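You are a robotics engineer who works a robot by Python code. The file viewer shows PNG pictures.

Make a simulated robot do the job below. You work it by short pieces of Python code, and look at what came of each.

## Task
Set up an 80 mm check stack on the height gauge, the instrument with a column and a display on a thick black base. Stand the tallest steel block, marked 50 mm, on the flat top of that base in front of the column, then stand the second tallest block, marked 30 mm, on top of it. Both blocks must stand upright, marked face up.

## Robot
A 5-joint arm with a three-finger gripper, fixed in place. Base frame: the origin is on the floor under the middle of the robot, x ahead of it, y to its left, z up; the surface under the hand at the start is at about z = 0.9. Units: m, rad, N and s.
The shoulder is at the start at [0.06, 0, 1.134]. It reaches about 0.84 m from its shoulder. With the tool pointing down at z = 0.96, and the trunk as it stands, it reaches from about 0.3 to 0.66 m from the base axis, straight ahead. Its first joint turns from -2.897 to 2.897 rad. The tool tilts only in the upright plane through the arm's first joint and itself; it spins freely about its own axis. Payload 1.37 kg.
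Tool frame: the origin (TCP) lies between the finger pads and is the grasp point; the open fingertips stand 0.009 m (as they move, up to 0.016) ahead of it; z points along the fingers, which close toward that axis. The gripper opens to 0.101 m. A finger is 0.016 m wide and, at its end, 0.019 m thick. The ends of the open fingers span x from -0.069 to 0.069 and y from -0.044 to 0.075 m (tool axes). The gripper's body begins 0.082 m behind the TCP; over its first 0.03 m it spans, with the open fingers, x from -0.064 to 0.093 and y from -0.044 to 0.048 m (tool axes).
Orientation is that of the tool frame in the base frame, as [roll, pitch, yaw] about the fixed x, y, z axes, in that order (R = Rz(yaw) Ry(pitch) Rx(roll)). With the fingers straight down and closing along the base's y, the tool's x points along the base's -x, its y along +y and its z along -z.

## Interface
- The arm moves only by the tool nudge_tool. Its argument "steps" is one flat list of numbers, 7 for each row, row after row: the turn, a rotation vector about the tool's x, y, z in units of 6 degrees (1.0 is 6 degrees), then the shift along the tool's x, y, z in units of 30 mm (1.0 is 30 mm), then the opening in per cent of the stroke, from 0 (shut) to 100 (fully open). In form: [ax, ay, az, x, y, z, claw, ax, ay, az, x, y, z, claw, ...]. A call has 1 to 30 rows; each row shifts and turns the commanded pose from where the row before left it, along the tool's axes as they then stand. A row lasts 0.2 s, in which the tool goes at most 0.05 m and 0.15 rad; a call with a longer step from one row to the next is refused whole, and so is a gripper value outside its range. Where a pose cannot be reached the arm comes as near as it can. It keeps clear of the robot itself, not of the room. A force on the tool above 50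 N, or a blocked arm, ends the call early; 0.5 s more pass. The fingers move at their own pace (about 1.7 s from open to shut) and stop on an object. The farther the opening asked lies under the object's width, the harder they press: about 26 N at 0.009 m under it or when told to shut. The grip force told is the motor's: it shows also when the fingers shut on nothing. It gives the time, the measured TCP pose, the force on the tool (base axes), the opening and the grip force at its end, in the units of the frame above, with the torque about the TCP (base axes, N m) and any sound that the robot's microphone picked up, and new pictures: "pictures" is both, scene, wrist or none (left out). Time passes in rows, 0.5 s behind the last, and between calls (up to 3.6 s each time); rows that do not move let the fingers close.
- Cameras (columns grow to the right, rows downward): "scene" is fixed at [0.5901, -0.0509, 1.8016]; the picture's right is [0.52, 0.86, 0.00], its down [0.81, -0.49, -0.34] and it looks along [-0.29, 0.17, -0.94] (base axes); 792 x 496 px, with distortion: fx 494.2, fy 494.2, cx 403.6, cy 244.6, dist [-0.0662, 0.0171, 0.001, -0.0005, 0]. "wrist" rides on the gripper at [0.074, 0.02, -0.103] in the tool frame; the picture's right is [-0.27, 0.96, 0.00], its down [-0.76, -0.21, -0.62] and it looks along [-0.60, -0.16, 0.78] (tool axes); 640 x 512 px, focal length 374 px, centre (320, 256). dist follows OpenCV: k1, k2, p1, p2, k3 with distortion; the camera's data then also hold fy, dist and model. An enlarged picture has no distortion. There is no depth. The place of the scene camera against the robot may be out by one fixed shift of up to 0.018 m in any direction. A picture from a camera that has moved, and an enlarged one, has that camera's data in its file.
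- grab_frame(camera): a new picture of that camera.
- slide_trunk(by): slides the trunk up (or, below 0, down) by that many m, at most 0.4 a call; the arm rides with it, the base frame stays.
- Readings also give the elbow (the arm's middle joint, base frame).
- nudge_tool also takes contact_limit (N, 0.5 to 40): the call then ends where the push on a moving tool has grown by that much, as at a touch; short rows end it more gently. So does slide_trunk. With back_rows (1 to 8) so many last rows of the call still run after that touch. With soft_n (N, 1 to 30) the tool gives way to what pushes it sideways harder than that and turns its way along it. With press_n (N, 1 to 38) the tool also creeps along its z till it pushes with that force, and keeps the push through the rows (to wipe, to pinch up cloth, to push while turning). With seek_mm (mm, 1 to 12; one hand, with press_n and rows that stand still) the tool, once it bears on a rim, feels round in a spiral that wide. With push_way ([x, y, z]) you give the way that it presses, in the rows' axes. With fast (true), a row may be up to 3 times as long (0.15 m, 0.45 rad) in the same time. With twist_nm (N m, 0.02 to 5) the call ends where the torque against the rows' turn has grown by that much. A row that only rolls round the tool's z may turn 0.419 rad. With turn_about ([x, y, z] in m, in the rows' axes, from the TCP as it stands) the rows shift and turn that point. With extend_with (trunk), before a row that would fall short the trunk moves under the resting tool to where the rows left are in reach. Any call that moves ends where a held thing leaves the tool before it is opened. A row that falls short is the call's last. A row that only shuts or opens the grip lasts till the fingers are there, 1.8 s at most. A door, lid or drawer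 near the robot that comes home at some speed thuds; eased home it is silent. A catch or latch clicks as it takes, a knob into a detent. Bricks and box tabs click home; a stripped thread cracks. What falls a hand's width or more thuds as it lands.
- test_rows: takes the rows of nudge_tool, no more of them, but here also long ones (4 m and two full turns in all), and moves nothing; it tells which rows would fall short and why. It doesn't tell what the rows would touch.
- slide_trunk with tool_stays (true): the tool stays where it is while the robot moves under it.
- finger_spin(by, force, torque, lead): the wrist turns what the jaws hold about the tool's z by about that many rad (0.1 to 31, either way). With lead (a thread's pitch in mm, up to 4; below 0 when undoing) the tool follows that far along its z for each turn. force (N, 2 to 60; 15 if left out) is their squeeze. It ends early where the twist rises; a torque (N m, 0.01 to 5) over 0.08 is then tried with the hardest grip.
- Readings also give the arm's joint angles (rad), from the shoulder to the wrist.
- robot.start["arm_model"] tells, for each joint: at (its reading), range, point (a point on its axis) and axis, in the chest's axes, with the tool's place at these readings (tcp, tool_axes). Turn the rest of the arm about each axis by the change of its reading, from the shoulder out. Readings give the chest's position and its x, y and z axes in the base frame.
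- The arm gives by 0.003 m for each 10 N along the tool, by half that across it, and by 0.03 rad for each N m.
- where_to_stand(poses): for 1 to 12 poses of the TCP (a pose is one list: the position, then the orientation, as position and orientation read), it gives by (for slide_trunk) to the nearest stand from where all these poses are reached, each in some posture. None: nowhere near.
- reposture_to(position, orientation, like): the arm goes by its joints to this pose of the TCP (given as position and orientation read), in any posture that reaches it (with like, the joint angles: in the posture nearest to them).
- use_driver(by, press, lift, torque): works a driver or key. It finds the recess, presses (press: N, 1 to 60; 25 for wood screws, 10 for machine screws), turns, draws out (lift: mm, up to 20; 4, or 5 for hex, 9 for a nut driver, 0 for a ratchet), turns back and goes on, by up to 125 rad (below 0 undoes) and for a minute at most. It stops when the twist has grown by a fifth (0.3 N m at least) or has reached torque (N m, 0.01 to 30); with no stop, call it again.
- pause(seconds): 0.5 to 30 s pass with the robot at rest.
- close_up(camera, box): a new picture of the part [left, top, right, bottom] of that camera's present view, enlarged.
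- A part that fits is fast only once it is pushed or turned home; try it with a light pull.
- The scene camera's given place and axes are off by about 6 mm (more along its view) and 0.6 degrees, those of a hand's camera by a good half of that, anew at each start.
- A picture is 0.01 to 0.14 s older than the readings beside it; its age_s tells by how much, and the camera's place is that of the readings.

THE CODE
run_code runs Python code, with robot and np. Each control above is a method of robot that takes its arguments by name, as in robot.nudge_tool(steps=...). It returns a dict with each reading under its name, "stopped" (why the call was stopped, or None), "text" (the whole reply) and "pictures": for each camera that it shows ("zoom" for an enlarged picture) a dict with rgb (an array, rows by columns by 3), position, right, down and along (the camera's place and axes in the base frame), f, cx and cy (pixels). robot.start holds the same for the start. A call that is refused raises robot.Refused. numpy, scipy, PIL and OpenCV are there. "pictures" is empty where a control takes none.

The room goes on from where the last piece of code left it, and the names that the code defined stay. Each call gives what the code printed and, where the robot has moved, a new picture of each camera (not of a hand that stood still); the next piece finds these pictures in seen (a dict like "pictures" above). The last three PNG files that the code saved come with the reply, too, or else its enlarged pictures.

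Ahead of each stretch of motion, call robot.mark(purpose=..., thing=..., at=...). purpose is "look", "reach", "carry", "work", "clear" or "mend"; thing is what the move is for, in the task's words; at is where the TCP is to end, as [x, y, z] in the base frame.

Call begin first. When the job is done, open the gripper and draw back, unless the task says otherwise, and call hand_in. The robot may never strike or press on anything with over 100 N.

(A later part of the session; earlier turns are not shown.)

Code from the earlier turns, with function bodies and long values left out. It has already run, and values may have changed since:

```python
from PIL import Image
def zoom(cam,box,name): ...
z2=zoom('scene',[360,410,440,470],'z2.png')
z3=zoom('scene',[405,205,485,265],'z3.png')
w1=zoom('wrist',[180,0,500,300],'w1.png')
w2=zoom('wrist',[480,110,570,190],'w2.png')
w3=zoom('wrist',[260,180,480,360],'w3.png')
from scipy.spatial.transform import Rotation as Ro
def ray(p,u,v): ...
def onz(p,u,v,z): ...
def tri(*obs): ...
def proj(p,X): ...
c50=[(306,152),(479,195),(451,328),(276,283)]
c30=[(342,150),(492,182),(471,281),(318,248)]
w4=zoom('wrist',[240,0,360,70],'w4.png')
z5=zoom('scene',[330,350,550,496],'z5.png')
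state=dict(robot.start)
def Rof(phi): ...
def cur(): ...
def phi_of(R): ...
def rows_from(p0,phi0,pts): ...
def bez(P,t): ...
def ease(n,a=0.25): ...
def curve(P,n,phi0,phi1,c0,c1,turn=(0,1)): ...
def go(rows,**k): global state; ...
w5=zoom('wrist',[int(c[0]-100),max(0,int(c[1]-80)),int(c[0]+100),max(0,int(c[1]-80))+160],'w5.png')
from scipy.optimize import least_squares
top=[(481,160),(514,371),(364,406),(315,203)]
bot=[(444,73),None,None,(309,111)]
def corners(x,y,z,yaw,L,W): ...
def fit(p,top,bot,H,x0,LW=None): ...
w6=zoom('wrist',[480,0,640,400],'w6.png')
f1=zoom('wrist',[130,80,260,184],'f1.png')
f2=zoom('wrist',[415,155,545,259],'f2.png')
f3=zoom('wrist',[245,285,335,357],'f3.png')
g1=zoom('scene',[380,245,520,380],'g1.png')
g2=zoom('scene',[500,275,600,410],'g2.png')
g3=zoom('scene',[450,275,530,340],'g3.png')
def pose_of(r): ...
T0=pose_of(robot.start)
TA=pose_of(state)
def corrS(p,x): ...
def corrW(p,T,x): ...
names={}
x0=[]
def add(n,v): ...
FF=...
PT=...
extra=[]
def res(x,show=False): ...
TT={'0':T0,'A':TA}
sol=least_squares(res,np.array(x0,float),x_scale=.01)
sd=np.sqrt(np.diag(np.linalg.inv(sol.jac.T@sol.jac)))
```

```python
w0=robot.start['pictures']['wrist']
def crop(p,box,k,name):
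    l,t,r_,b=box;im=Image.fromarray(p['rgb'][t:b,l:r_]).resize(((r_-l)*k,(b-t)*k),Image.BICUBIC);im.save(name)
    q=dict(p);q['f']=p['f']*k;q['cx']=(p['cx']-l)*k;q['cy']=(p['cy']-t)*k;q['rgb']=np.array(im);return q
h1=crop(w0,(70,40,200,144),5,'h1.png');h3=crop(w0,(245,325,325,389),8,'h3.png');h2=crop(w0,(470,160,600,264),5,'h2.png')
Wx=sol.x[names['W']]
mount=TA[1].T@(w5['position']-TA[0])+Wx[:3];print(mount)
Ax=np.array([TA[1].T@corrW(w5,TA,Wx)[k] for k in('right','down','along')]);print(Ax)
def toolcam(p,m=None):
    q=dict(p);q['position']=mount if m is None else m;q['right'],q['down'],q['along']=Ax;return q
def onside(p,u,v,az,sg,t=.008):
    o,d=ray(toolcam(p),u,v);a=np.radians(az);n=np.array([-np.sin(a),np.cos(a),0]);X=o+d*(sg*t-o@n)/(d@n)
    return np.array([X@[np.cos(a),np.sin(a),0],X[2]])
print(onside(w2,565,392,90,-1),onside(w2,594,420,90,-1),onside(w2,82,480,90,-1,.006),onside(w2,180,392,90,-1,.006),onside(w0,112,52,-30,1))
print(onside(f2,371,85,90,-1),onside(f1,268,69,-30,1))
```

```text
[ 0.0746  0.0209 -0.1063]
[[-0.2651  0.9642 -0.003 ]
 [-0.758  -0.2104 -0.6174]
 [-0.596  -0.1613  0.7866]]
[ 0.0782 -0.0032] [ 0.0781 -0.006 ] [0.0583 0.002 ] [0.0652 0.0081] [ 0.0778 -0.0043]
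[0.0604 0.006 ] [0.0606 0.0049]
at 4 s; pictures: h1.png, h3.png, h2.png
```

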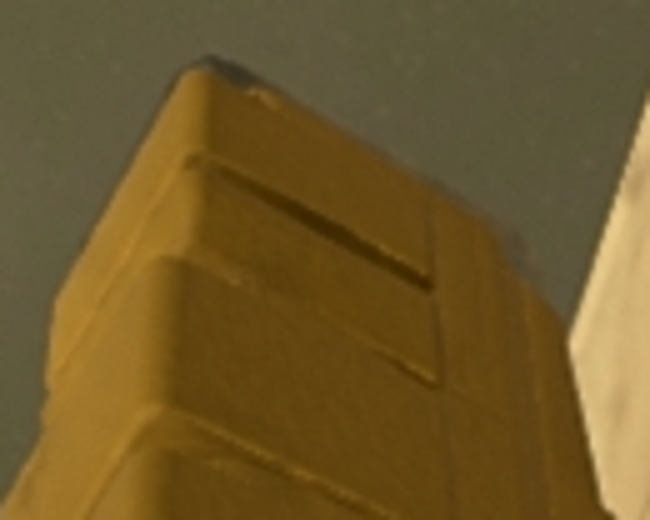

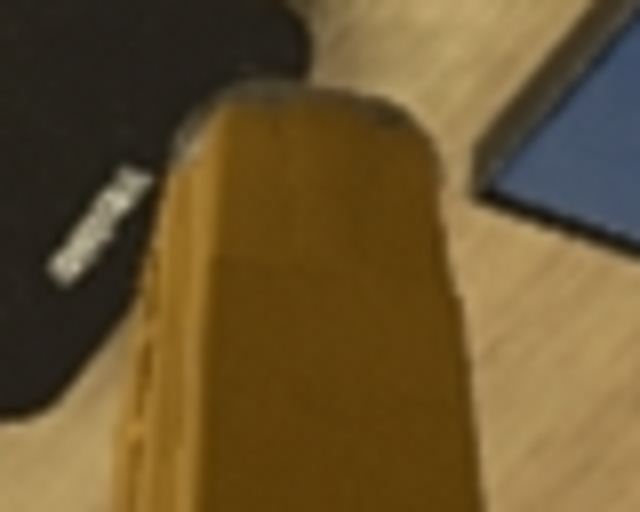

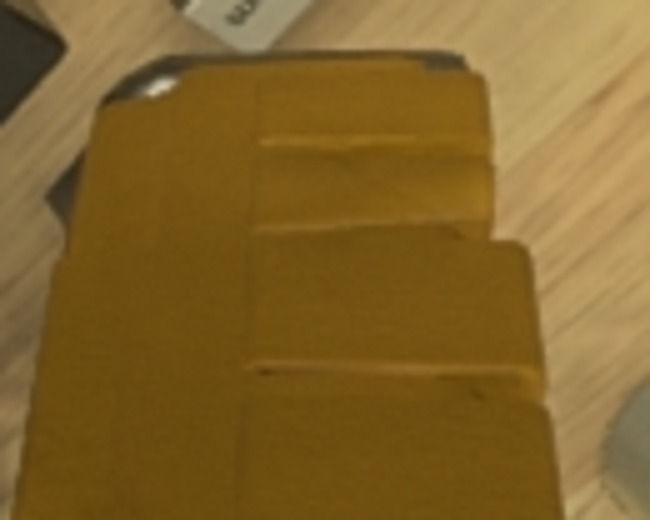

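```python
Ax0=np.array([TA[1].T@w5[k] for k in('right','down','along')]);m0=np.array([.074,.02,-.103])
def corrW(p,T,x):
    q=dict(p);q['position']=T[0]+T[1]@(m0+x[:3]);R=T[1]@Ro.from_rotvec(x[3:6]).as_matrix()
    for k,a in zip(('right','down','along'),Ax0):q[k]=R@a
    return q
def pri(V,ob,ln,e):
    e.extend((V['LW']-[.0348,.0248])/.0003)
    I=(np.zeros(3),np.eye(3))
    def os_(p,u,v,az,sg,t):
        o,d=ray(corrW(p,I,V['W']),u,v);a=np.radians(az);n=np.array([-np.sin(a),np.cos(a),0]);X=o+d*(sg*t-o@n)/(d@n)
        return X@[np.cos(a),np.sin(a),0],X[2]
    e.append((os_(w2,565,392,90,-1,.008)[0]-.075)/.001)
    e.append((os_(w2,180,392,90,-1,.006)[1]-.009)/.002)
extra[:]=[pri]
def solve(show=False):
    global sol,V
    sol=least_squares(res,np.array(x0,float),x_scale=.01);res(sol.x,show)
    sd=np.sqrt(np.diag(np.linalg.inv(sol.jac.T@sol.jac)));V={n:sol.x[s] for n,s in names.items()}
    print('cost',sol.cost)
    for n,s_ in names.items():print(n,sol.x[s_],sd[s_])
solve()
```

```text
cost 13.39122850560101
S [-0.0068  0.0143 -0.0262 -0.0022  0.0013 -0.0035] [0.0045 0.0039 0.0033 0.0046 0.0054 0.0029]
W [-0.0016  0.0005 -0.     -0.0016  0.0028  0.0009] [0.0008 0.0004 0.0019 0.0027 0.0028 0.0019]
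zt [0.8964] [0.0021]
b50 [ 0.6006 -0.0603  0.7872] [0.0011 0.0008 0.0053]
b30 [0.3389 0.2011 0.7918] [0.0013 0.0012 0.0118]
LW [0.0345 0.0247] [0.0002 0.0002]
g [0.5224 0.1588 0.9415 0.7869 0.2778 0.1978] [0.0011 0.0011 0.0023 0.0029 0.0011 0.001 ]
d0 [-0.0002  0.0002  0.0002  0.0005  0.0003  0.0002] [0.0007 0.0007 0.0007 0.0019 0.0018 0.0018]
dA [ 0.0003 -0.0002 -0.0001 -0.0006  0.0001 -0.0003] [0.0007 0.0007 0.0007 0.0018 0.0019 0.0019]
F0 [0.0483 0.0079 0.0058] [0.0006 0.0006 0.0021]
F1 [ 0.0472  0.0079 -0.0034] [0.0005 0.0006 0.002 ]
F2 [ 0.0462  0.0079 -0.0119] [0.0005 0.0006 0.0019]
F3 [ 0.0443  0.0079 -0.025 ] [0.0005 0.0006 0.0018]
F4 [0.0396 0.0059 0.0076] [0.0005 0.0002 0.0017]
F5 [ 0.0369  0.0065 -0.0094] [0.0004 0.0002 0.0017]
P0 [0.4834 0.1296 1.0866] [0.0016 0.0011 0.0029]
P1 [0.4946 0.1192 1.0859] [0.0016 0.0012 0.0029]
P2 [0.5783 0.2256 1.0885] [0.0019 0.0013 0.0028]
P3 [0.6733 0.1071 0.9579] [0.0019 0.0015 0.0036]
P4 [0.4876 0.179  1.0804] [0.0016 0.0011 0.003 ]
at 4 s; pictures: none, as the robot has not moved
```

```python
p0,R0=cur();ph0=phi_of(R0);PH=135.1
tgt=np.array([0.6008,-0.0601,0.932])-0.0058*Rof(PH)[:,1]
pts=curve([p0,tgt+[0,0,.055],tgt+[0,0,.035],tgt],7,ph0,PH,75,60,turn=(0,.6))
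robot.mark(purpose='reach',thing='steel block marked 50 mm',at=[float(x) for x in tgt])
r=go(rows_from(p0,ph0,pts),pictures='both')
wB=r['pictures']['wrist'];TB=pose_of(r)
w8=zoom('wrist',[200,150,480,374],'w8.png')
q=corrW(w8,TB,V['W']);C=corners(*V['b50'][:2],V['zt'][0]+.05,V['b50'][2],*V['LW'])
print(tgt,[proj(q,c) for c in C],[proj(q,c-[0,0,.05]) for c in C])
```

```text
time: 6.1
position: [0.6059, -0.0659, 0.93]
orientation: [3.14, -0.003, -2.355]
force: [-0.4, 0.1, 0.6]
wrist_torque: [0.03, 0.0, -0.02]
opening: 0.0582
grasp_force: 2.6
joint angles: [0.12, 1.033, 0.0, 1.096, 0.0, 1.012, -0.906]
elbow: [0.3668, -0.0391, 1.2776]
joints allow a turn about the tool's z of: [3.84, -2.094]
trunk travel left (down, up): [-0.533, 0.057]
chest position: [0.0012, 0.0008, 1.1337]
chest axes: [[1.0, 0.0, -0.0005], [0.0, 1.0, -0.0005], [0.0005, 0.0005, 1.0]]
w8.png {'position': array([ 0.5399, -0.1012,  1.0369]), 'right': array([-0.4955,  0.8686, -0.0003]), 'down': array([0.682 , 0.3893, 0.6191]), 'along': array([ 0.5379,  0.3066, -0.7854]), 'f': 854.5, 'cx': 274.3, 'cy': 242.3, 'age_s': 0.035, 'rgb': (512, 640, 3)}
[ 0.6049 -0.0642  0.932 ] [array([393.8305, 146.761 ]), array([438.5398, 347.2286]), array([271.5434, 379.5313]), array([196.1262, 192.9573])] [array([359.6308, -12.6206]), array([397.7231, 158.9432]), array([271.6313, 188.089 ]), array([216.7967,  25.3842])]
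at 6 s; pictures: scene, wrist, w8.png
```

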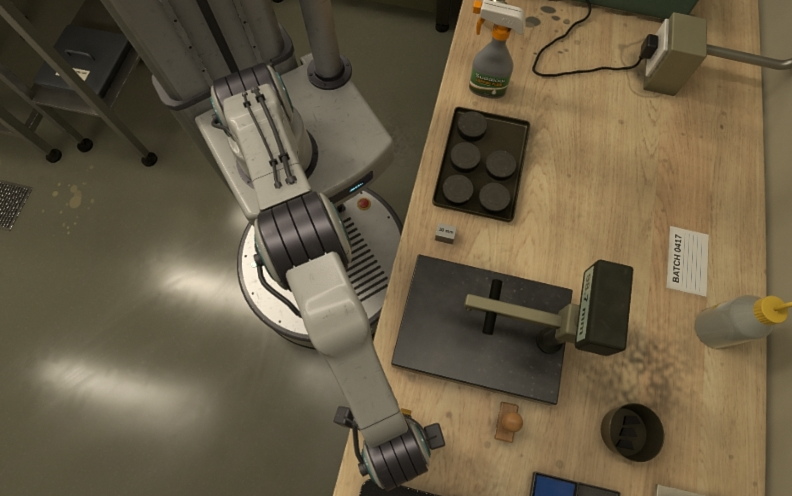

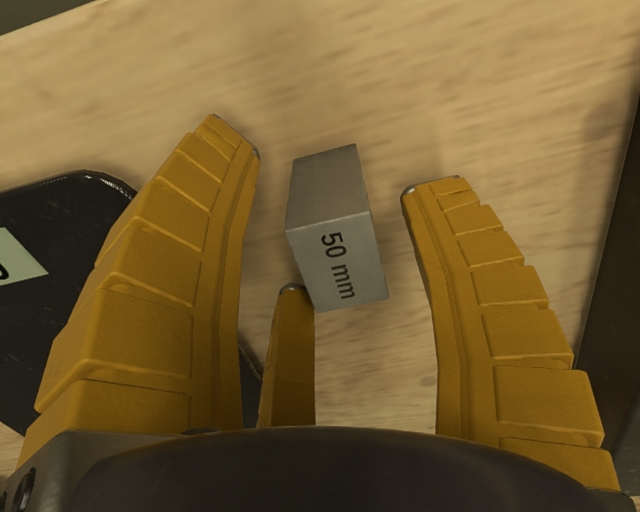

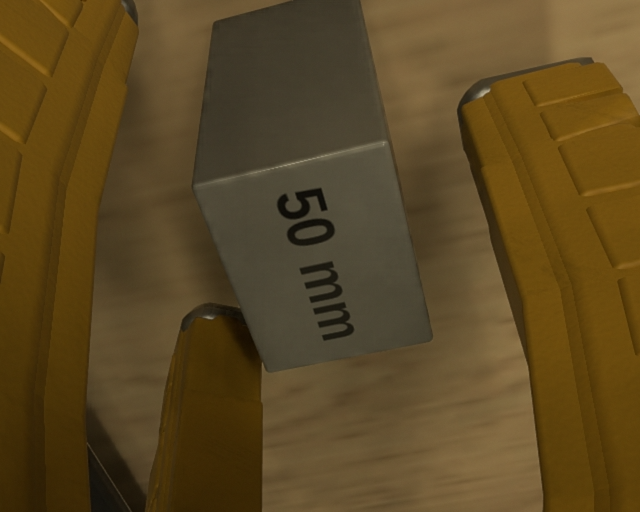

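```python
Tdown=(np.zeros(3),Rof(90))
def intool(p,top,bot,H):
    q=corrW(p,Tdown,V['W']);x,yaw,err=fit(q,top,bot,H,[0,.005,.015,0.],(.0347,.0247))
    return dict(x=round(-x[0],4),y=round(x[1],4),top_above=round(x[2],4),yaw=round(yaw,2),err=round(err,1))
print(intool(w8,[(387,140),(433,341),(267,373),(192,184)],[None,None,None,(213,21)],.05))
r=go([0,0,0,0,0,0,20, 0,0,0,0,0,0,20],pictures='wrist')
w9=zoom('wrist',[200,120,480,344],'w9.png')
```

```text
{'x': np.float64(0.0001), 'y': np.float64(0.0071), 'top_above': np.float64(0.0151), 'yaw': np.float64(-0.07), 'err': np.float64(1.6)}
time: 7.5
position: [0.6058, -0.0655, 0.9322]
orientation: [3.14, -0.003, -2.355]
force: [0.7, 0.5, 0.2]
mean force: [0.0, 0.16, 1.0]
wrist_torque: [0.01, -0.12, 0.02]
opening: 0.0272
grasp_force: 24.5
joint angles: [0.12, 1.033, 0.0, 1.093, 0.0, 1.018, -0.908]
elbow: [0.3668, -0.0391, 1.2776]
joints allow a turn about the tool's z of: [3.84, -2.094]
trunk travel left (down, up): [-0.533, 0.057]
chest position: [0.0009, 0.0007, 1.1337]
chest axes: [[1.0, -0.0001, -0.0003], [0.0001, 1.0, -0.0004], [0.0003, 0.0004, 1.0]]
w9.png {'position': array([ 0.5396, -0.1026,  1.0372]), 'right': array([-0.4977,  0.8673,  0.0014]), 'down': array([0.6822, 0.3904, 0.6182]), 'along': array([ 0.5357,  0.3087, -0.7861]), 'f': 854.5, 'cx': 274.3, 'cy': 310.9, 'age_s': 0.036, 'rgb': (512, 640, 3)}
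at 8 s; pictures: scene, wrist, w9.png
```

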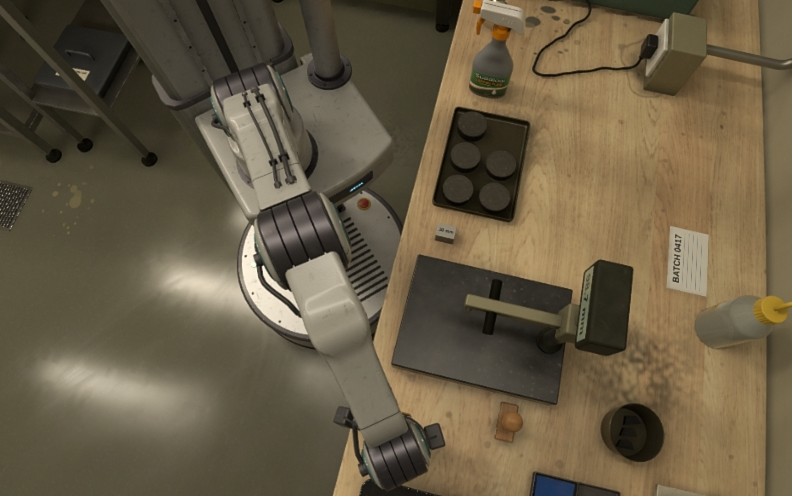

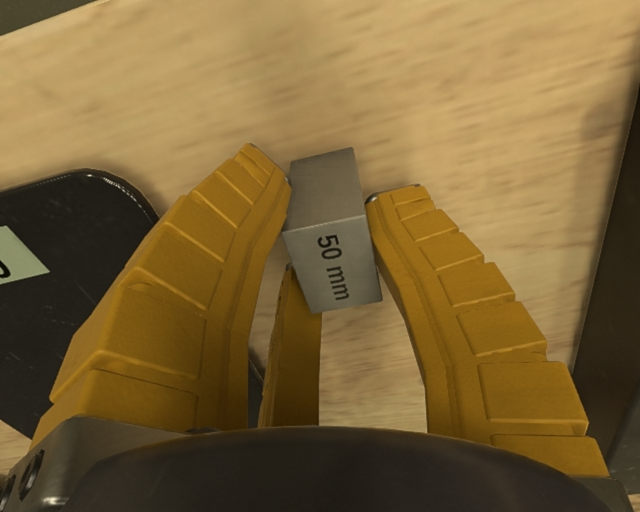

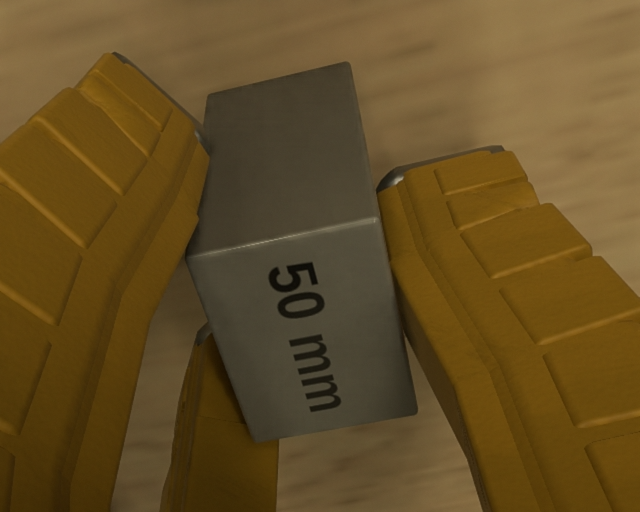

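```python
def fit6(p,top,bot,H,LW=(.0347,.0247)):
    q=corrW(p,Tdown,V['W'])
    def f(x):
        R=Ro.from_rotvec(x[3:6]).as_matrix();e=[]
        for c,t,b in zip(corners(0,0,0,0,*LW),top,bot):
            if t:e+=list(proj(q,x[:3]+R@c)-t)
            if b:e+=list(proj(q,x[:3]+R@(c-[0,0,H]))-b)
        return e
    s=least_squares(f,[0,.005,.015,0,0,0],x_scale=.01);R=Ro.from_rotvec(s.x[3:6]).as_matrix();M=Tdown[1].T
    return dict(top=M@s.x[:3],bottom=M@(s.x[:3]+R@[0,0,-H]),rot_deg=M@np.degrees(s.x[3:]),err=round(np.abs(s.fun).max(),1))
print(fit6(w8,[(387,140),(433,341),(267,373),(192,184)],[None,None,None,(213,21)],.05))
print(fit6(w9,[(377,216),(418,414),(256,443),(186,256)],[(349,61),None,None,(207,94)],.05))
gc=np.r_[V['g'][:2],0];ga=V['g'][3];U=np.array([np.cos(ga),np.sin(ga),0]);Vv=np.array([np.sin(ga),-np.cos(ga),0]);Z=np.array([0,0,1.])
def G(u,v,z):return gc+u*U+v*Vv+z*Z
def uvz(p):return np.array([(p-gc)@U,(p-gc)@Vv,p[2]])
p0,R0=cur();ph0=phi_of(R0);PH=np.degrees(ga)
tgt=G(-.108,0,0.995)
pts=curve([p0,p0+.09*Z,G(-.11,.2,1.04),G(-.125,.02,1.04),G(-.11,0,1.035),tgt],18,ph0,PH,20,20,turn=(.04,.9))
for q in pts:print(uvz(q[0]),round(q[1],1))
rows=rows_from(p0,ph0,pts)
print(np.abs(np.array(rows).reshape(-1,7)).max(0))
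print(robot.test_rows(steps=rows+[0,0,0,0,0,1,20])['text'])
```

```text
{'top': array([ 0.0002,  0.0072, -0.0151]), 'bottom': array([-0.0001,  0.007 ,  0.0349]), 'rot_deg': array([ 0.1318, -0.2974,  0.1453]), 'err': np.float64(0.9)}
{'top': array([-0.0012,  0.0054, -0.0137]), 'bottom': array([-0.0015,  0.0052,  0.0363]), 'rot_deg': array([ 0.23  , -0.3492,  1.4716]), 'err': np.float64(1.1)}
[-0.0999  0.2174  0.9347] 135.1
[-0.1     0.2173  0.942 ] 135.1
[-0.1002  0.2167  0.9543] 131.5
[-0.1009  0.2143  0.9713] 125.5
[-0.1026  0.2062  0.9918] 117.8
[-0.105   0.1914  1.0078] 110.1
[-0.1075  0.1722  1.0184] 102.4
[-0.1097  0.1512  1.0252] 94.7
[-0.1114  0.1296  1.0294] 86.9
[-0.1128  0.1076  1.0318] 79.2
[-0.1138  0.0855  1.0328] 71.5
[-0.1143  0.0634  1.0324] 63.8
[-0.114   0.0414  1.0302] 56.1
[-0.1128  0.02    1.0249] 48.3
[-0.1107  0.0058  1.0157] 45.1
[-0.1088  0.0008  1.0048] 45.1
[-0.1081  0.      0.9975] 45.1
[-0.108  0.     0.995] 45.1
[ 0.      0.      1.2865  0.6928  0.5488  0.6812 20.    ]
every row is in reach
at 8 s; pictures: scene, wrist
```

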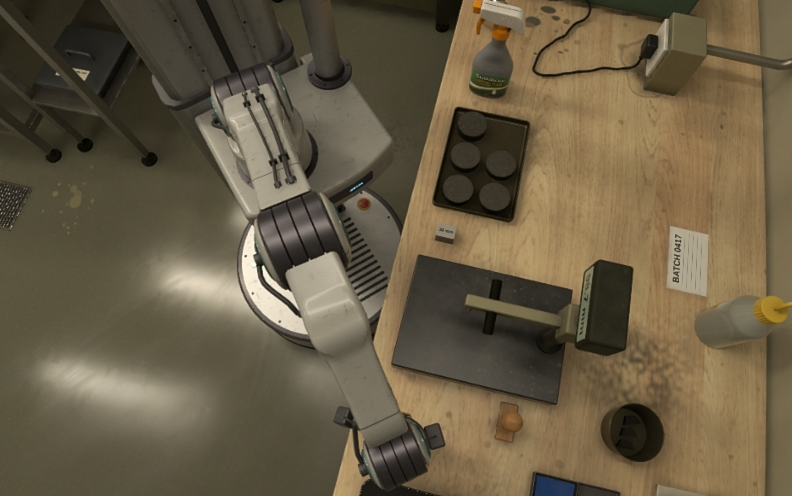

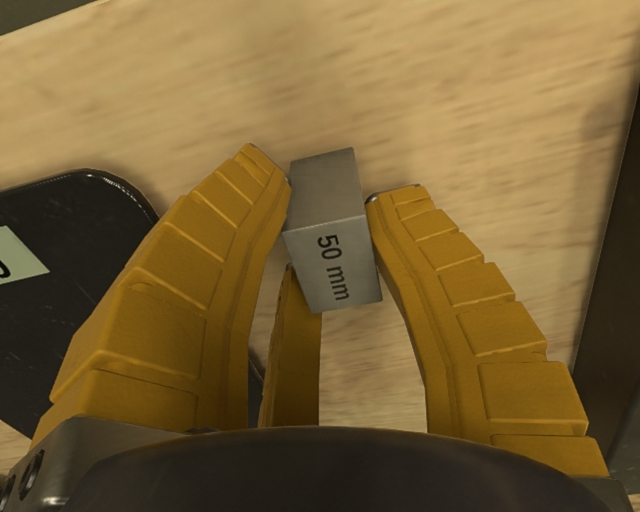

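```python
robot.mark(purpose='carry',thing='steel block marked 50 mm',at=[float(x) for x in G(-.108,0,.977)])
r=go(rows,pictures='both');print(tgt,uvz(np.array(r['position'])))
wC=r['pictures']['wrist'];TC=pose_of(r)
w10=zoom('wrist',[200,120,480,344],'w10.png')
s10=zoom('scene',[380,240,540,380],'s10.png')
```

```text
time: 11.8
position: [0.4458, 0.0837, 0.9934]
orientation: [3.141, 0.0, 2.359]
force: [0.8, 0.0, -3.4]
wrist_torque: [0.02, 0.04, -0.03]
opening: 0.0275
grasp_force: 26.0
joint angles: [-0.211, 0.524, 0.0, 1.923, 0.0, 0.693, 0.993]
elbow: [0.2572, 0.0409, 1.4085]
joints allow a turn about the tool's z of: [1.92, -4.014]
trunk travel left (down, up): [-0.533, 0.057]
chest position: [-0.0, 0.0005, 1.1342]
chest axes: [[1.0, 0.0, -0.0002], [0.0, 1.0, -0.001], [0.0002, 0.001, 1.0]]
[0.4461 0.0823 0.995 ] [-0.1072 -0.0012  0.9934]
w10.png {'position': array([0.4077, 0.1516, 1.0978]), 'right': array([ 0.8662,  0.4997, -0.0001]), 'down': array([ 0.3918, -0.6789,  0.621 ]), 'along': array([ 0.3102, -0.5379, -0.7838]), 'f': 854.5, 'cx': 274.3, 'cy': 310.9, 'age_s': 0.041, 'rgb': (512, 640, 3)}
s10.png {'position': array([ 0.5901, -0.0509,  1.8016]), 'right': array([0.5158, 0.8567, 0.    ]), 'down': array([ 0.8062, -0.4853, -0.3384]), 'along': array([-0.2899,  0.1745, -0.941 ]), 'f': 1742.7, 'cx': 194.7, 'cy': 16.2, 'age_s': 0.05, 'rgb': (498, 792, 3)}
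at 12 s; pictures: scene, wrist, w10.png, s10.png
```

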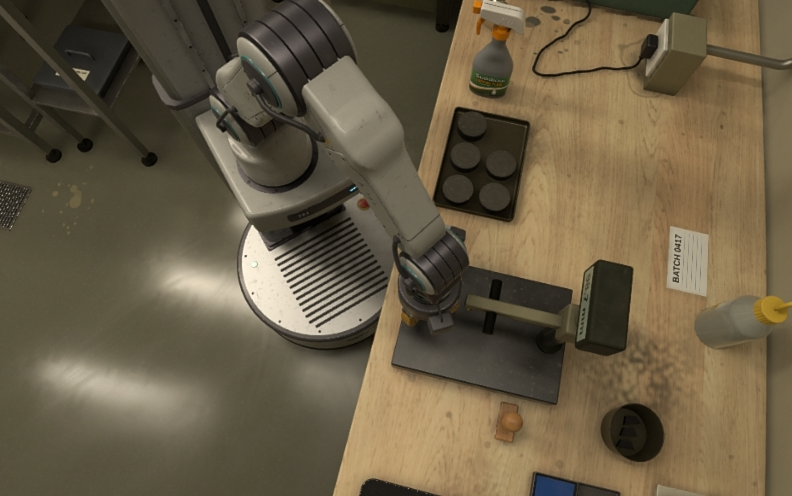

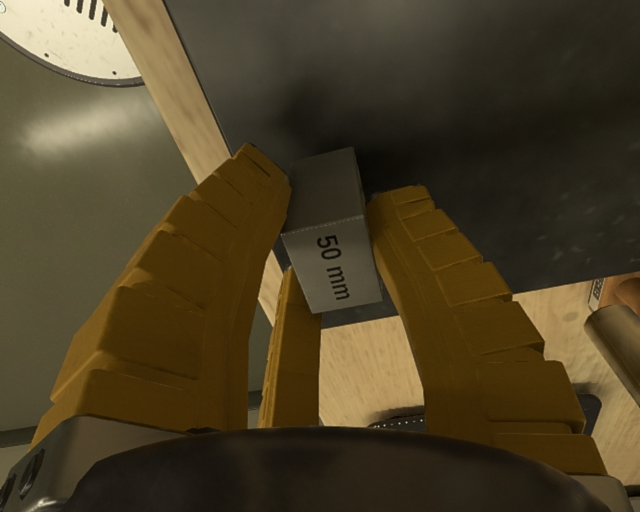

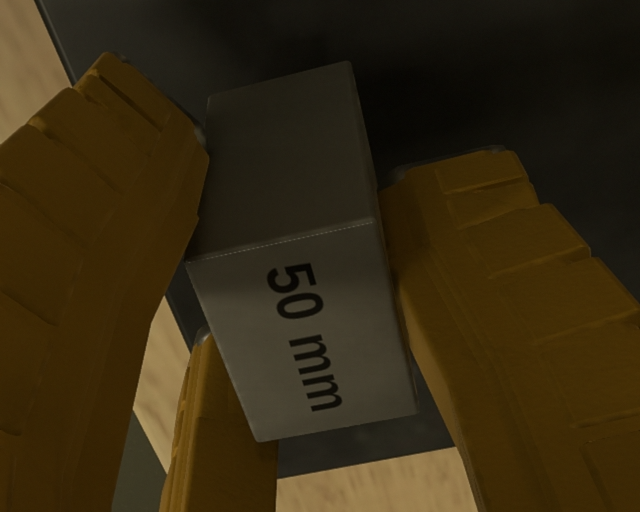

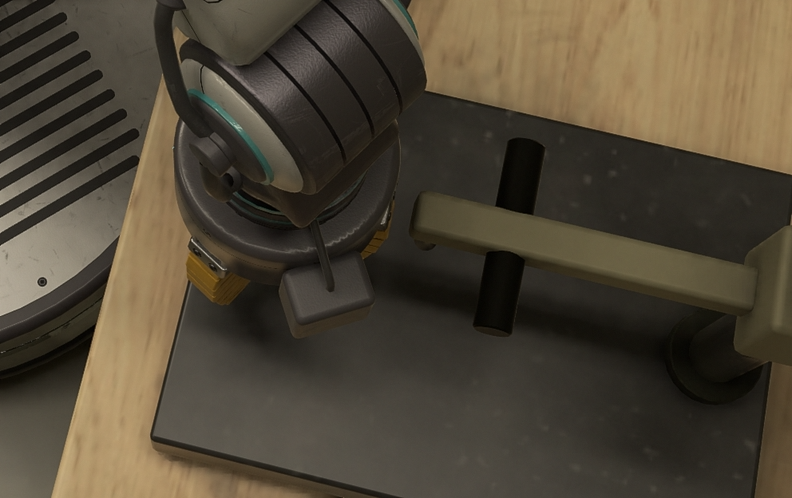

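```python
q=corrW(wC,TC,V['W']);q2=corrW(w10,TC,V['W'])
print([uvz(onz(q,u,v,.9415)) for u,v in[(163,0),(230,155),(513,293),(639,271)]],[uvz(onz(q2,u,v,.9415)) for u,v in[(35,0),(73,85),(278,478),(455,448)]])
dz=[.004,.004,.003,.002]+[.0012]*9
rows=sum([[0,0,0,0,0,d/.03,20] for d in dz],[])
r=go(rows,contact_limit=3.5,pictures='both')
w11=zoom('wrist',[200,120,480,344],'w11.png')
```

```text
[array([-0.141 , -0.0784,  0.9415]), array([-0.1416, -0.0209,  0.9415]), array([-0.0196,  0.0985,  0.9415]), array([0.046 , 0.0995, 0.9415])] [array([-0.1412, -0.0364,  0.9415]), array([-0.1411, -0.0197,  0.9415]), array([-0.133 ,  0.099 ,  0.9415]), array([-0.085 ,  0.1001,  0.9415])]
time: 14.2
position: [0.4456, 0.0827, 0.9787]
orientation: [3.141, 0.0, 2.361]
force: [0.1, -0.6, -1.0]
wrist_torque: [0.0, 0.02, 0.01]
opening: 0.0275
grasp_force: 25.9
joint angles: [-0.208, 0.555, 0.0, 1.943, 0.0, 0.644, 0.99]
elbow: [0.2623, 0.0409, 1.3999]
joints allow a turn about the tool's z of: [1.92, -4.014]
trunk travel left (down, up): [-0.533, 0.057]
chest position: [-0.0, 0.0004, 1.1341]
chest axes: [[1.0, 0.0, -0.0001], [0.0, 1.0, -0.0009], [0.0001, 0.0009, 1.0]]
stopped in row 10: the force on the tool changed by as much as was asked; the commanded pose now lies on the row's line, as far along as the tool got
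w11.png {'position': array([0.4076, 0.1497, 1.0817]), 'right': array([0.8674, 0.4976, 0.0013]), 'down': array([ 0.3891, -0.68  ,  0.6215]), 'along': array([ 0.3101, -0.5387, -0.7834]), 'f': 854.5, 'cx': 274.3, 'cy': 310.9, 'age_s': 0.03, 'rgb': (512, 640, 3)}
at 14 s; pictures: scene, wrist, w11.png
```

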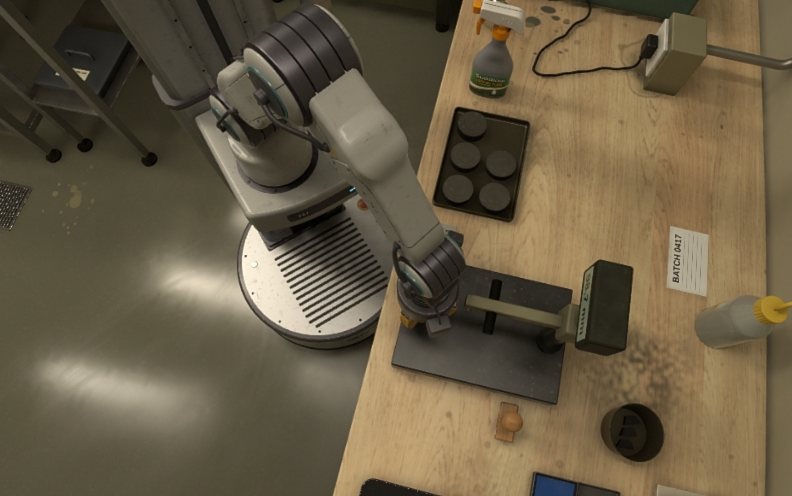

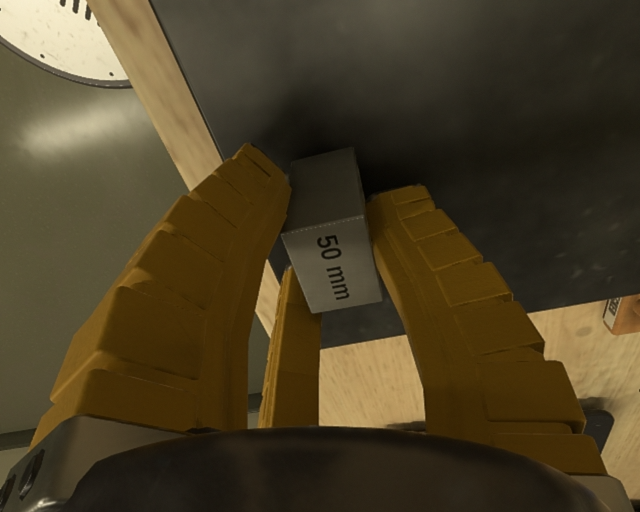

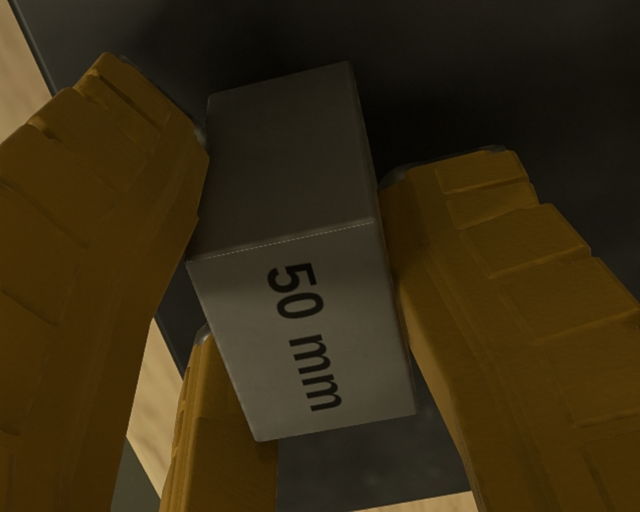

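```python
Tplace=pose_of(r)
robot.mark(purpose='clear',thing='steel block marked 50 mm',at=[float(x) for x in G(-.11,0,1.025)])
r=go([0,0,0,0,0,0,54],pictures='both')
wD=r['pictures']['wrist'];TD=pose_of(r)
w12=zoom('wrist',[200,120,480,344],'w12.png')
s12=zoom('scene',[380,240,540,380],'s12.png')
```

```text
time: 15.2
position: [0.4446, 0.0837, 0.9773]
orientation: [-3.141, 0.001, 2.353]
force: [0.4, 0.3, -0.5]
mean force: [0.02, -0.1, -0.16]
wrist_torque: [-0.01, 0.02, 0.03]
opening: 0.0533
grasp_force: 3.3
joint angles: [-0.211, 0.557, 0.0, 1.939, 0.0, 0.646, 0.997]
elbow: [0.2616, 0.0458, 1.4046]
joints allow a turn about the tool's z of: [1.92, -4.014]
trunk travel left (down, up): [-0.533, 0.057]
chest position: [-0.0002, 0.0005, 1.1342]
chest axes: [[1.0, 0.0, 0.0], [0.0, 1.0, -0.0009], [0.0, 0.0009, 1.0]]
w12.png {'position': array([0.4074, 0.1502, 1.0809]), 'right': array([ 0.8695,  0.4938, -0.0022]), 'down': array([ 0.3882, -0.6806,  0.6213]), 'along': array([ 0.3054, -0.5411, -0.7835]), 'f': 854.5, 'cx': 274.3, 'cy': 310.9, 'age_s': 0.031, 'rgb': (512, 640, 3)}
s12.png {'position': array([ 0.5901, -0.0509,  1.8016]), 'right': array([0.5158, 0.8567, 0.    ]), 'down': array([ 0.8062, -0.4853, -0.3384]), 'along': array([-0.2899,  0.1745, -0.941 ]), 'f': 1742.7, 'cx': 194.7, 'cy': 16.2, 'age_s': 0.04, 'rgb': (498, 792, 3)}
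at 15 s; pictures: scene, wrist, w12.png, s12.png
```

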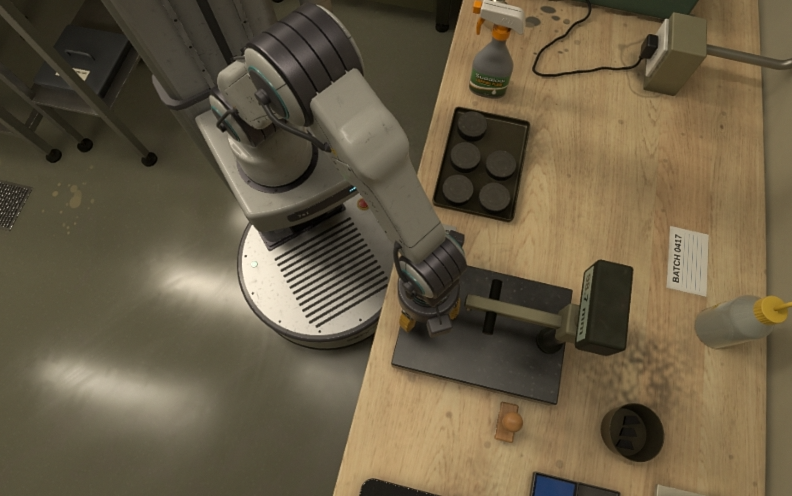

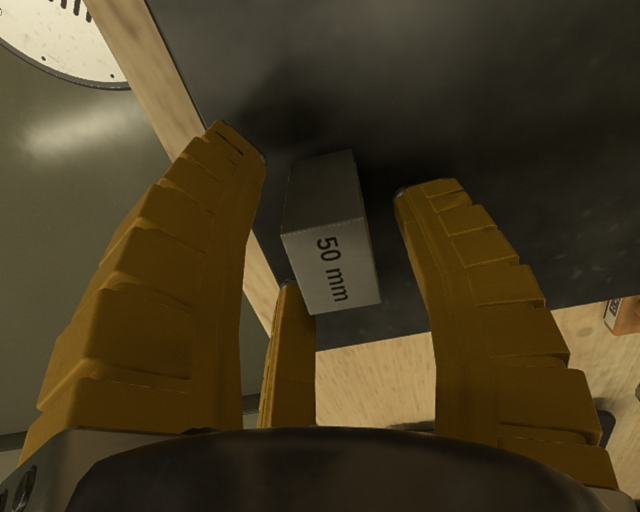

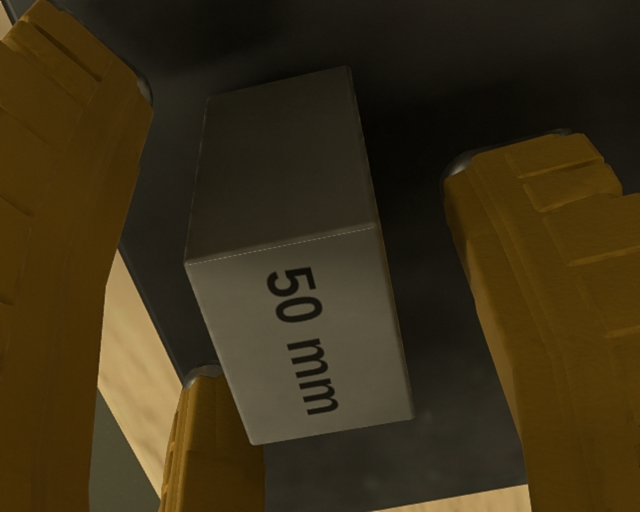

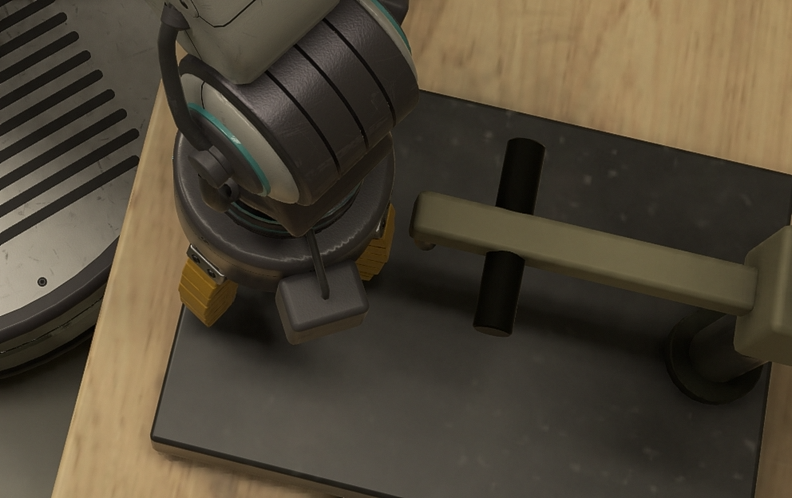

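```python
F50=fit6(w12,[(379,223),(414,418),(252,446),(184,262)],[(349,65),None,None,(207,97)],.05);print(F50)
I_=(np.zeros(3),np.eye(3))
def os_(p,u,v,az,sg,t=.008):
    o,d=ray(corrW(p,I_,V['W']),u,v);a=np.radians(az);n=np.array([-np.sin(a),np.cos(a),0]);X=o+d*(sg*t-o@n)/(d@n)
    return np.array([X@[np.cos(a),np.sin(a),0],X[2]])
print([os_(wD,u,v,90,-1) for u,v in[(456,179),(503,232),(545,300),(570,358),(583,371),(600,432),(612,455)]])
ptcp=(TD[0]+Tplace[0])/2
B50=ptcp+Rof(45.05)@F50['top'];print(B50,uvz(B50))
p0,R0=cur();ph0=45.1;PH=135.3;p0=ptcp
b30=np.r_[V['b30'][:2],0.975];tgt=b30-0.0055*Rof(PH)[:,1];print(uvz(tgt))
a=uvz(p0);b=uvz(tgt)
pts=curve([p0,G(a[0]-.003,a[1],1.02),G(a[0]-.006,a[1]+.005,1.06),G(-.125,-.07,1.05),G(b[0],b[1],1.05),tgt],18,ph0,PH,54,54,turn=(.16,.97))
for q in pts:print(uvz(q[0]),round(q[1],1))
rows=rows_from(p0,ph0,pts)
print(np.abs(np.array(rows).reshape(-1,7)).max(0))
print(robot.test_rows(steps=rows+[0,0,0,0,0,2,54])['text'])
```

```text
{'top': array([-0.0019,  0.005 , -0.0139]), 'bottom': array([-0.0019,  0.0048,  0.0361]), 'rot_deg': array([ 0.2101, -0.0123,  2.2827]), 'err': np.float64(0.9)}
[array([0.0484, 0.0071]), array([ 0.0513, -0.0242]), array([ 0.0505, -0.0485]), array([ 0.0484, -0.0623]), array([ 0.0491, -0.0651]), array([ 0.0463, -0.0752]), array([ 0.0461, -0.0785])]
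[0.4499 0.0854 0.9919] [-0.1031  0.0005  0.9919]
[-0.0995 -0.1543  0.975 ]
[-0.1082 -0.0014  0.9799] 45.1
[-0.1087 -0.0013  0.9858] 45.1
[-0.1094 -0.0015  0.9954] 45.1
[-0.1106 -0.0029  1.0089] 45.1
[-0.1124 -0.0093  1.0249] 50.1
[-0.1138 -0.0223  1.0363] 58.3
[-0.1143 -0.0387  1.0422] 66.5
[-0.1139 -0.056   1.0442] 74.7
[-0.1128 -0.0735  1.0436] 83.0
[-0.1112 -0.0906  1.0409] 91.2
[-0.109  -0.1073  1.0361] 99.4
[-0.1065 -0.123   1.0288] 107.6
[-0.1038 -0.1368  1.0186] 115.8
[-0.1014 -0.1473  1.0049] 124.0
[-0.1001 -0.1522  0.9923] 130.4
[-0.0997 -0.1539  0.9828] 135.0
[-0.0995 -0.1543  0.9769] 135.3
[-0.0995 -0.1543  0.975 ] 135.3
[ 0.      0.      1.3692  0.5361  0.4737  0.5345 54.    ]
every row is in reach
at 15 s; pictures: scene, wrist
```

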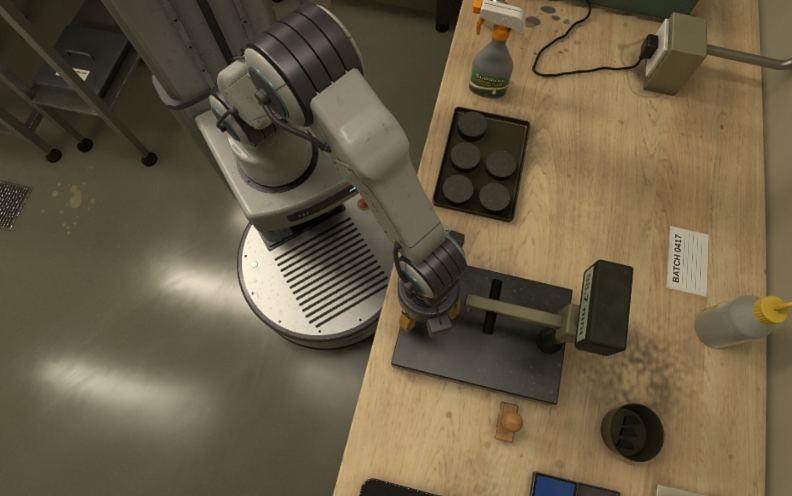

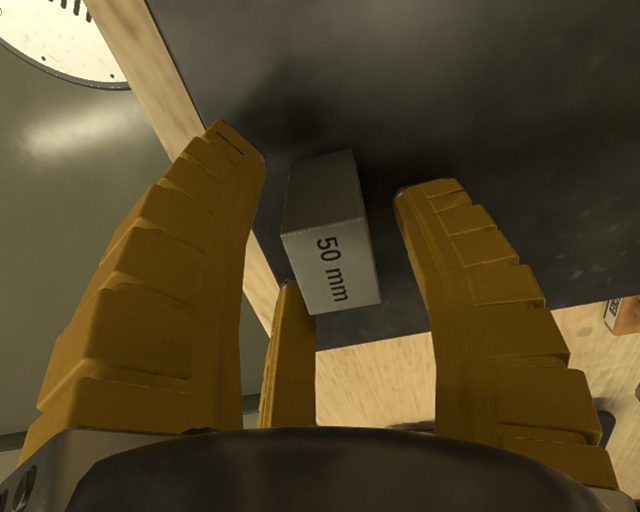

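```python
robot.mark(purpose='reach',thing='steel block marked 30 mm',at=[float(tgt[0]),float(tgt[1]),0.919])
r=go(rows,pictures='both');print(tgt)
wE=r['pictures']['wrist'];TE=pose_of(r)
w13=zoom('wrist',[230,80,430,240],'w13.png')
s13=zoom('scene',[390,270,480,335],'s13.png')
q=corrW(w13,TE,V['W']);C=corners(*V['b30'][:2],V['zt'][0]+.03,V['b30'][2],*V['LW'])
print([proj(q,c) for c in C],[proj(q,c-[0,0,.03]) for c in C])
```

```text
time: 19.1
position: [0.3426, 0.1981, 0.9736]
orientation: [3.141, -0.006, -2.357]
force: [0.6, 0.2, -1.1]
wrist_torque: [0.02, 0.02, -0.01]
opening: 0.0533
grasp_force: 3.2
joint angles: [-0.606, 0.468, 0.0, 2.149, 0.0, 0.529, -0.18]
elbow: [0.2091, 0.105, 1.4202]
joints allow a turn about the tool's z of: [3.142, -2.793]
trunk travel left (down, up): [-0.533, 0.057]
chest position: [-0.0005, 0.0011, 1.1335]
chest axes: [[1.0, 0.0, 0.0003], [0.0, 1.0, -0.0012], [-0.0003, 0.0012, 1.0]]
[0.3428 0.1972 0.975 ]
w13.png {'position': array([0.2785, 0.1623, 1.0776]), 'right': array([-0.4949,  0.869 , -0.0009]), 'down': array([0.6841, 0.3902, 0.6162]), 'along': array([ 0.5358,  0.3044, -0.7875]), 'f': 1196.3, 'cx': 288.0, 'cy': 563.2, 'age_s': 0.049, 'rgb': (512, 640, 3)}
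s13.png {'position': array([ 0.5901, -0.0509,  1.8016]), 'right': array([0.5158, 0.8567, 0.    ]), 'down': array([ 0.8062, -0.4853, -0.3384]), 'along': array([-0.2899,  0.1745, -0.941 ]), 'f': 3768.9, 'cx': 155.3, 'cy': -193.6, 'age_s': 0.024, 'rgb': (498, 792, 3)}
[array([374.1194, 167.1044]), array([429.6591, 396.7541]), array([264.9449, 437.0185]), array([189.394 , 218.6936])] [array([362.3712,  95.6211]), array([412.3927, 304.8313]), array([267.6043, 342.2072]), array([202.3463, 142.028 ])]
at 19 s; pictures: scene, wrist, w13.png, s13.png
```

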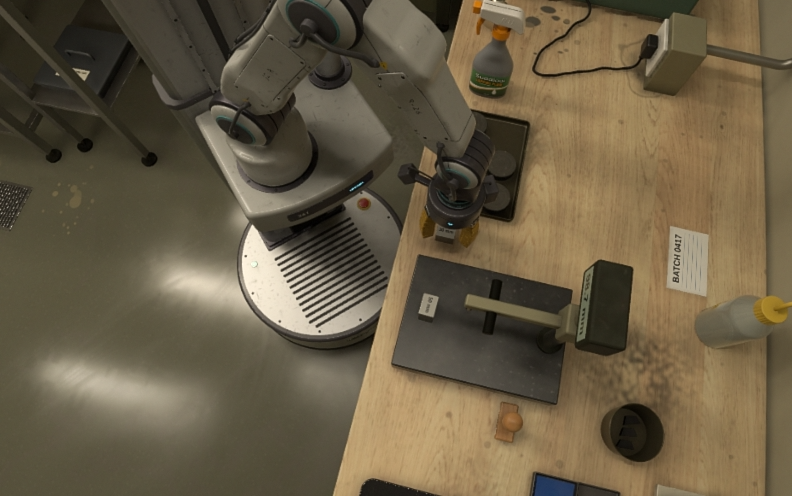

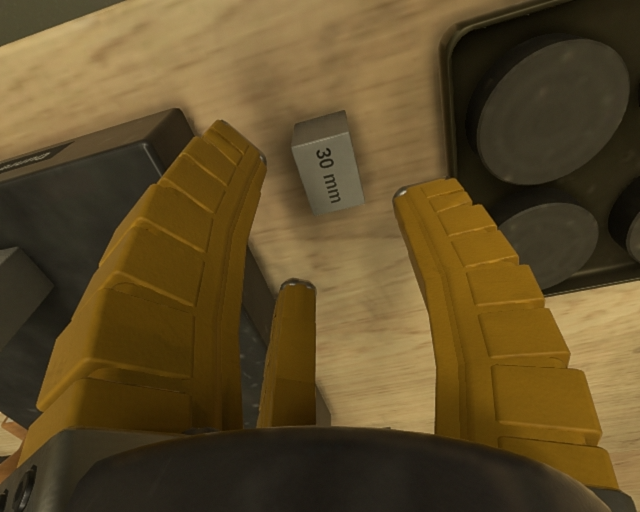

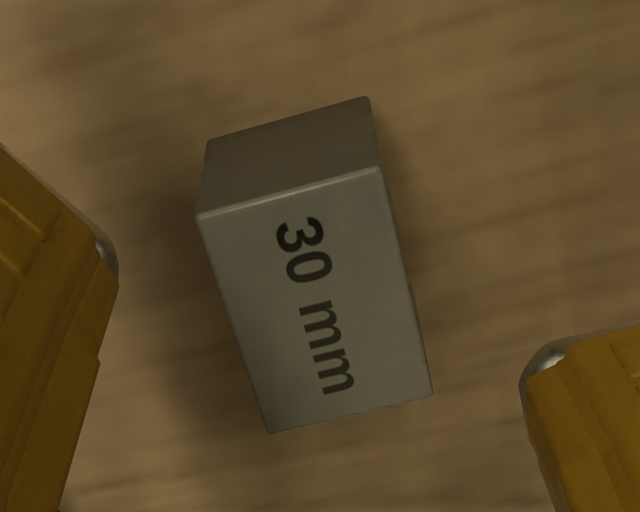

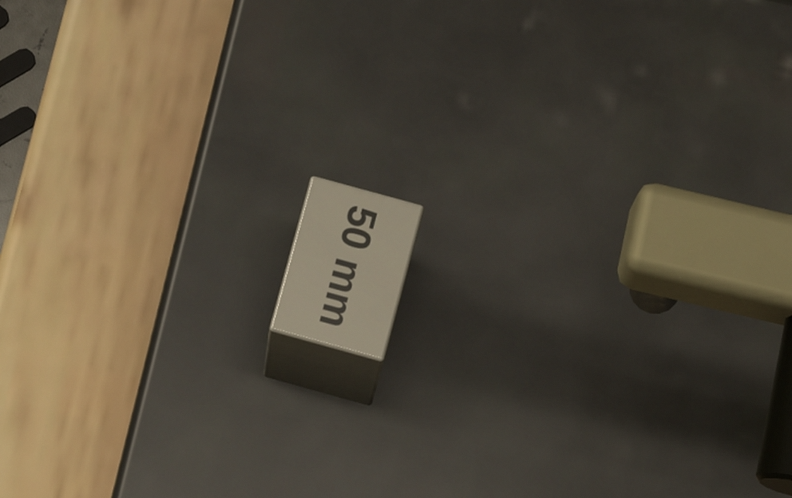

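```python
qs=corrS(s13,V['S'])
S50=fit(qs,[(424,206),(383,361),(270,330),(312,176)],[None,(371,405),(264,376),None],.05,[.45,.085,.992,-.8],(.0346,.0247));print(S50)
print(np.mean([onz(qs,u,v,.9915) for u,v in[(424,206),(383,361),(270,330),(312,176)]],0))
q=corrW(w13,TE,V['W'])
x30=fit(q,[(380,166),(434,396),(268,435),(195,215)],[(369,95),None,None,(207,140)],.03,[.339,.201,.926,.79],(.0346,.0247));print(x30)
p0,R0=cur();ph0=phi_of(R0);PH=x30[1]+90
tgt=np.r_[x30[0][:2],0.9185]-0.0054*Rof(PH)[:,1]+0.0005*Rof(PH)[:,0];print(p0,tgt,ph0,PH)
assert np.linalg.norm((tgt-p0)[:2])<.004 and abs(x30[0][2]-.9264)<.003 and abs(PH-ph0)<2
pts=curve([p0,tgt+[0,0,.03],tgt],6,ph0,PH,54,54,turn=(0,.6))
robot.mark(purpose='reach',thing='steel block marked 30 mm',at=[float(x) for x in tgt])
r=go(rows_from(p0,ph0,pts)+[0,0,0,0,0,0,20]*2,pictures='both')
TF=pose_of(r)
w14=zoom('wrist',[200,120,480,344],'w14.png')
```

```text
(array([ 0.4506,  0.0892,  0.9887, -0.8184]), np.float64(-46.88944018984074), np.float64(0.5606860481875628))
[0.4511 0.0887 0.9915]
(array([0.3385, 0.2016, 0.9261, 0.7829]), np.float64(44.855739739538706), np.float64(1.0337604840263452))
[0.3426 0.1981 0.9736] [0.342  0.1975 0.9185] 134.9536439495671 134.8557397395387
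time: 21.9
position: [0.3429, 0.1964, 0.9211]
orientation: [-3.14, 0.001, -2.354]
force: [0.7, -0.6, 4.2]
mean force: [-0.38, -0.32, 4.29]
wrist_torque: [0.02, 0.08, 0.04]
opening: 0.0271
grasp_force: 27.7
joint angles: [-0.602, 0.606, 0.0, 2.19, 0.0, 0.344, -0.183]
elbow: [0.2432, 0.1231, 1.3927]
joints allow a turn about the tool's z of: [3.142, -2.793]
trunk travel left (down, up): [-0.533, 0.057]
chest position: [-0.0006, 0.001, 1.1335]
chest axes: [[1.0, 0.0, 0.0004], [0.0, 1.0, -0.0011], [-0.0004, 0.0011, 1.0]]
w14.png {'position': array([0.2759, 0.1594, 1.0247]), 'right': array([-0.4944,  0.8692,  0.0001]), 'down': array([0.6802, 0.3868, 0.6227]), 'along': array([ 0.5412,  0.3079, -0.7826]), 'f': 854.5, 'cx': 274.3, 'cy': 310.9, 'age_s': 0.052, 'rgb': (512, 640, 3)}
at 22 s; pictures: scene, wrist, w14.png
```

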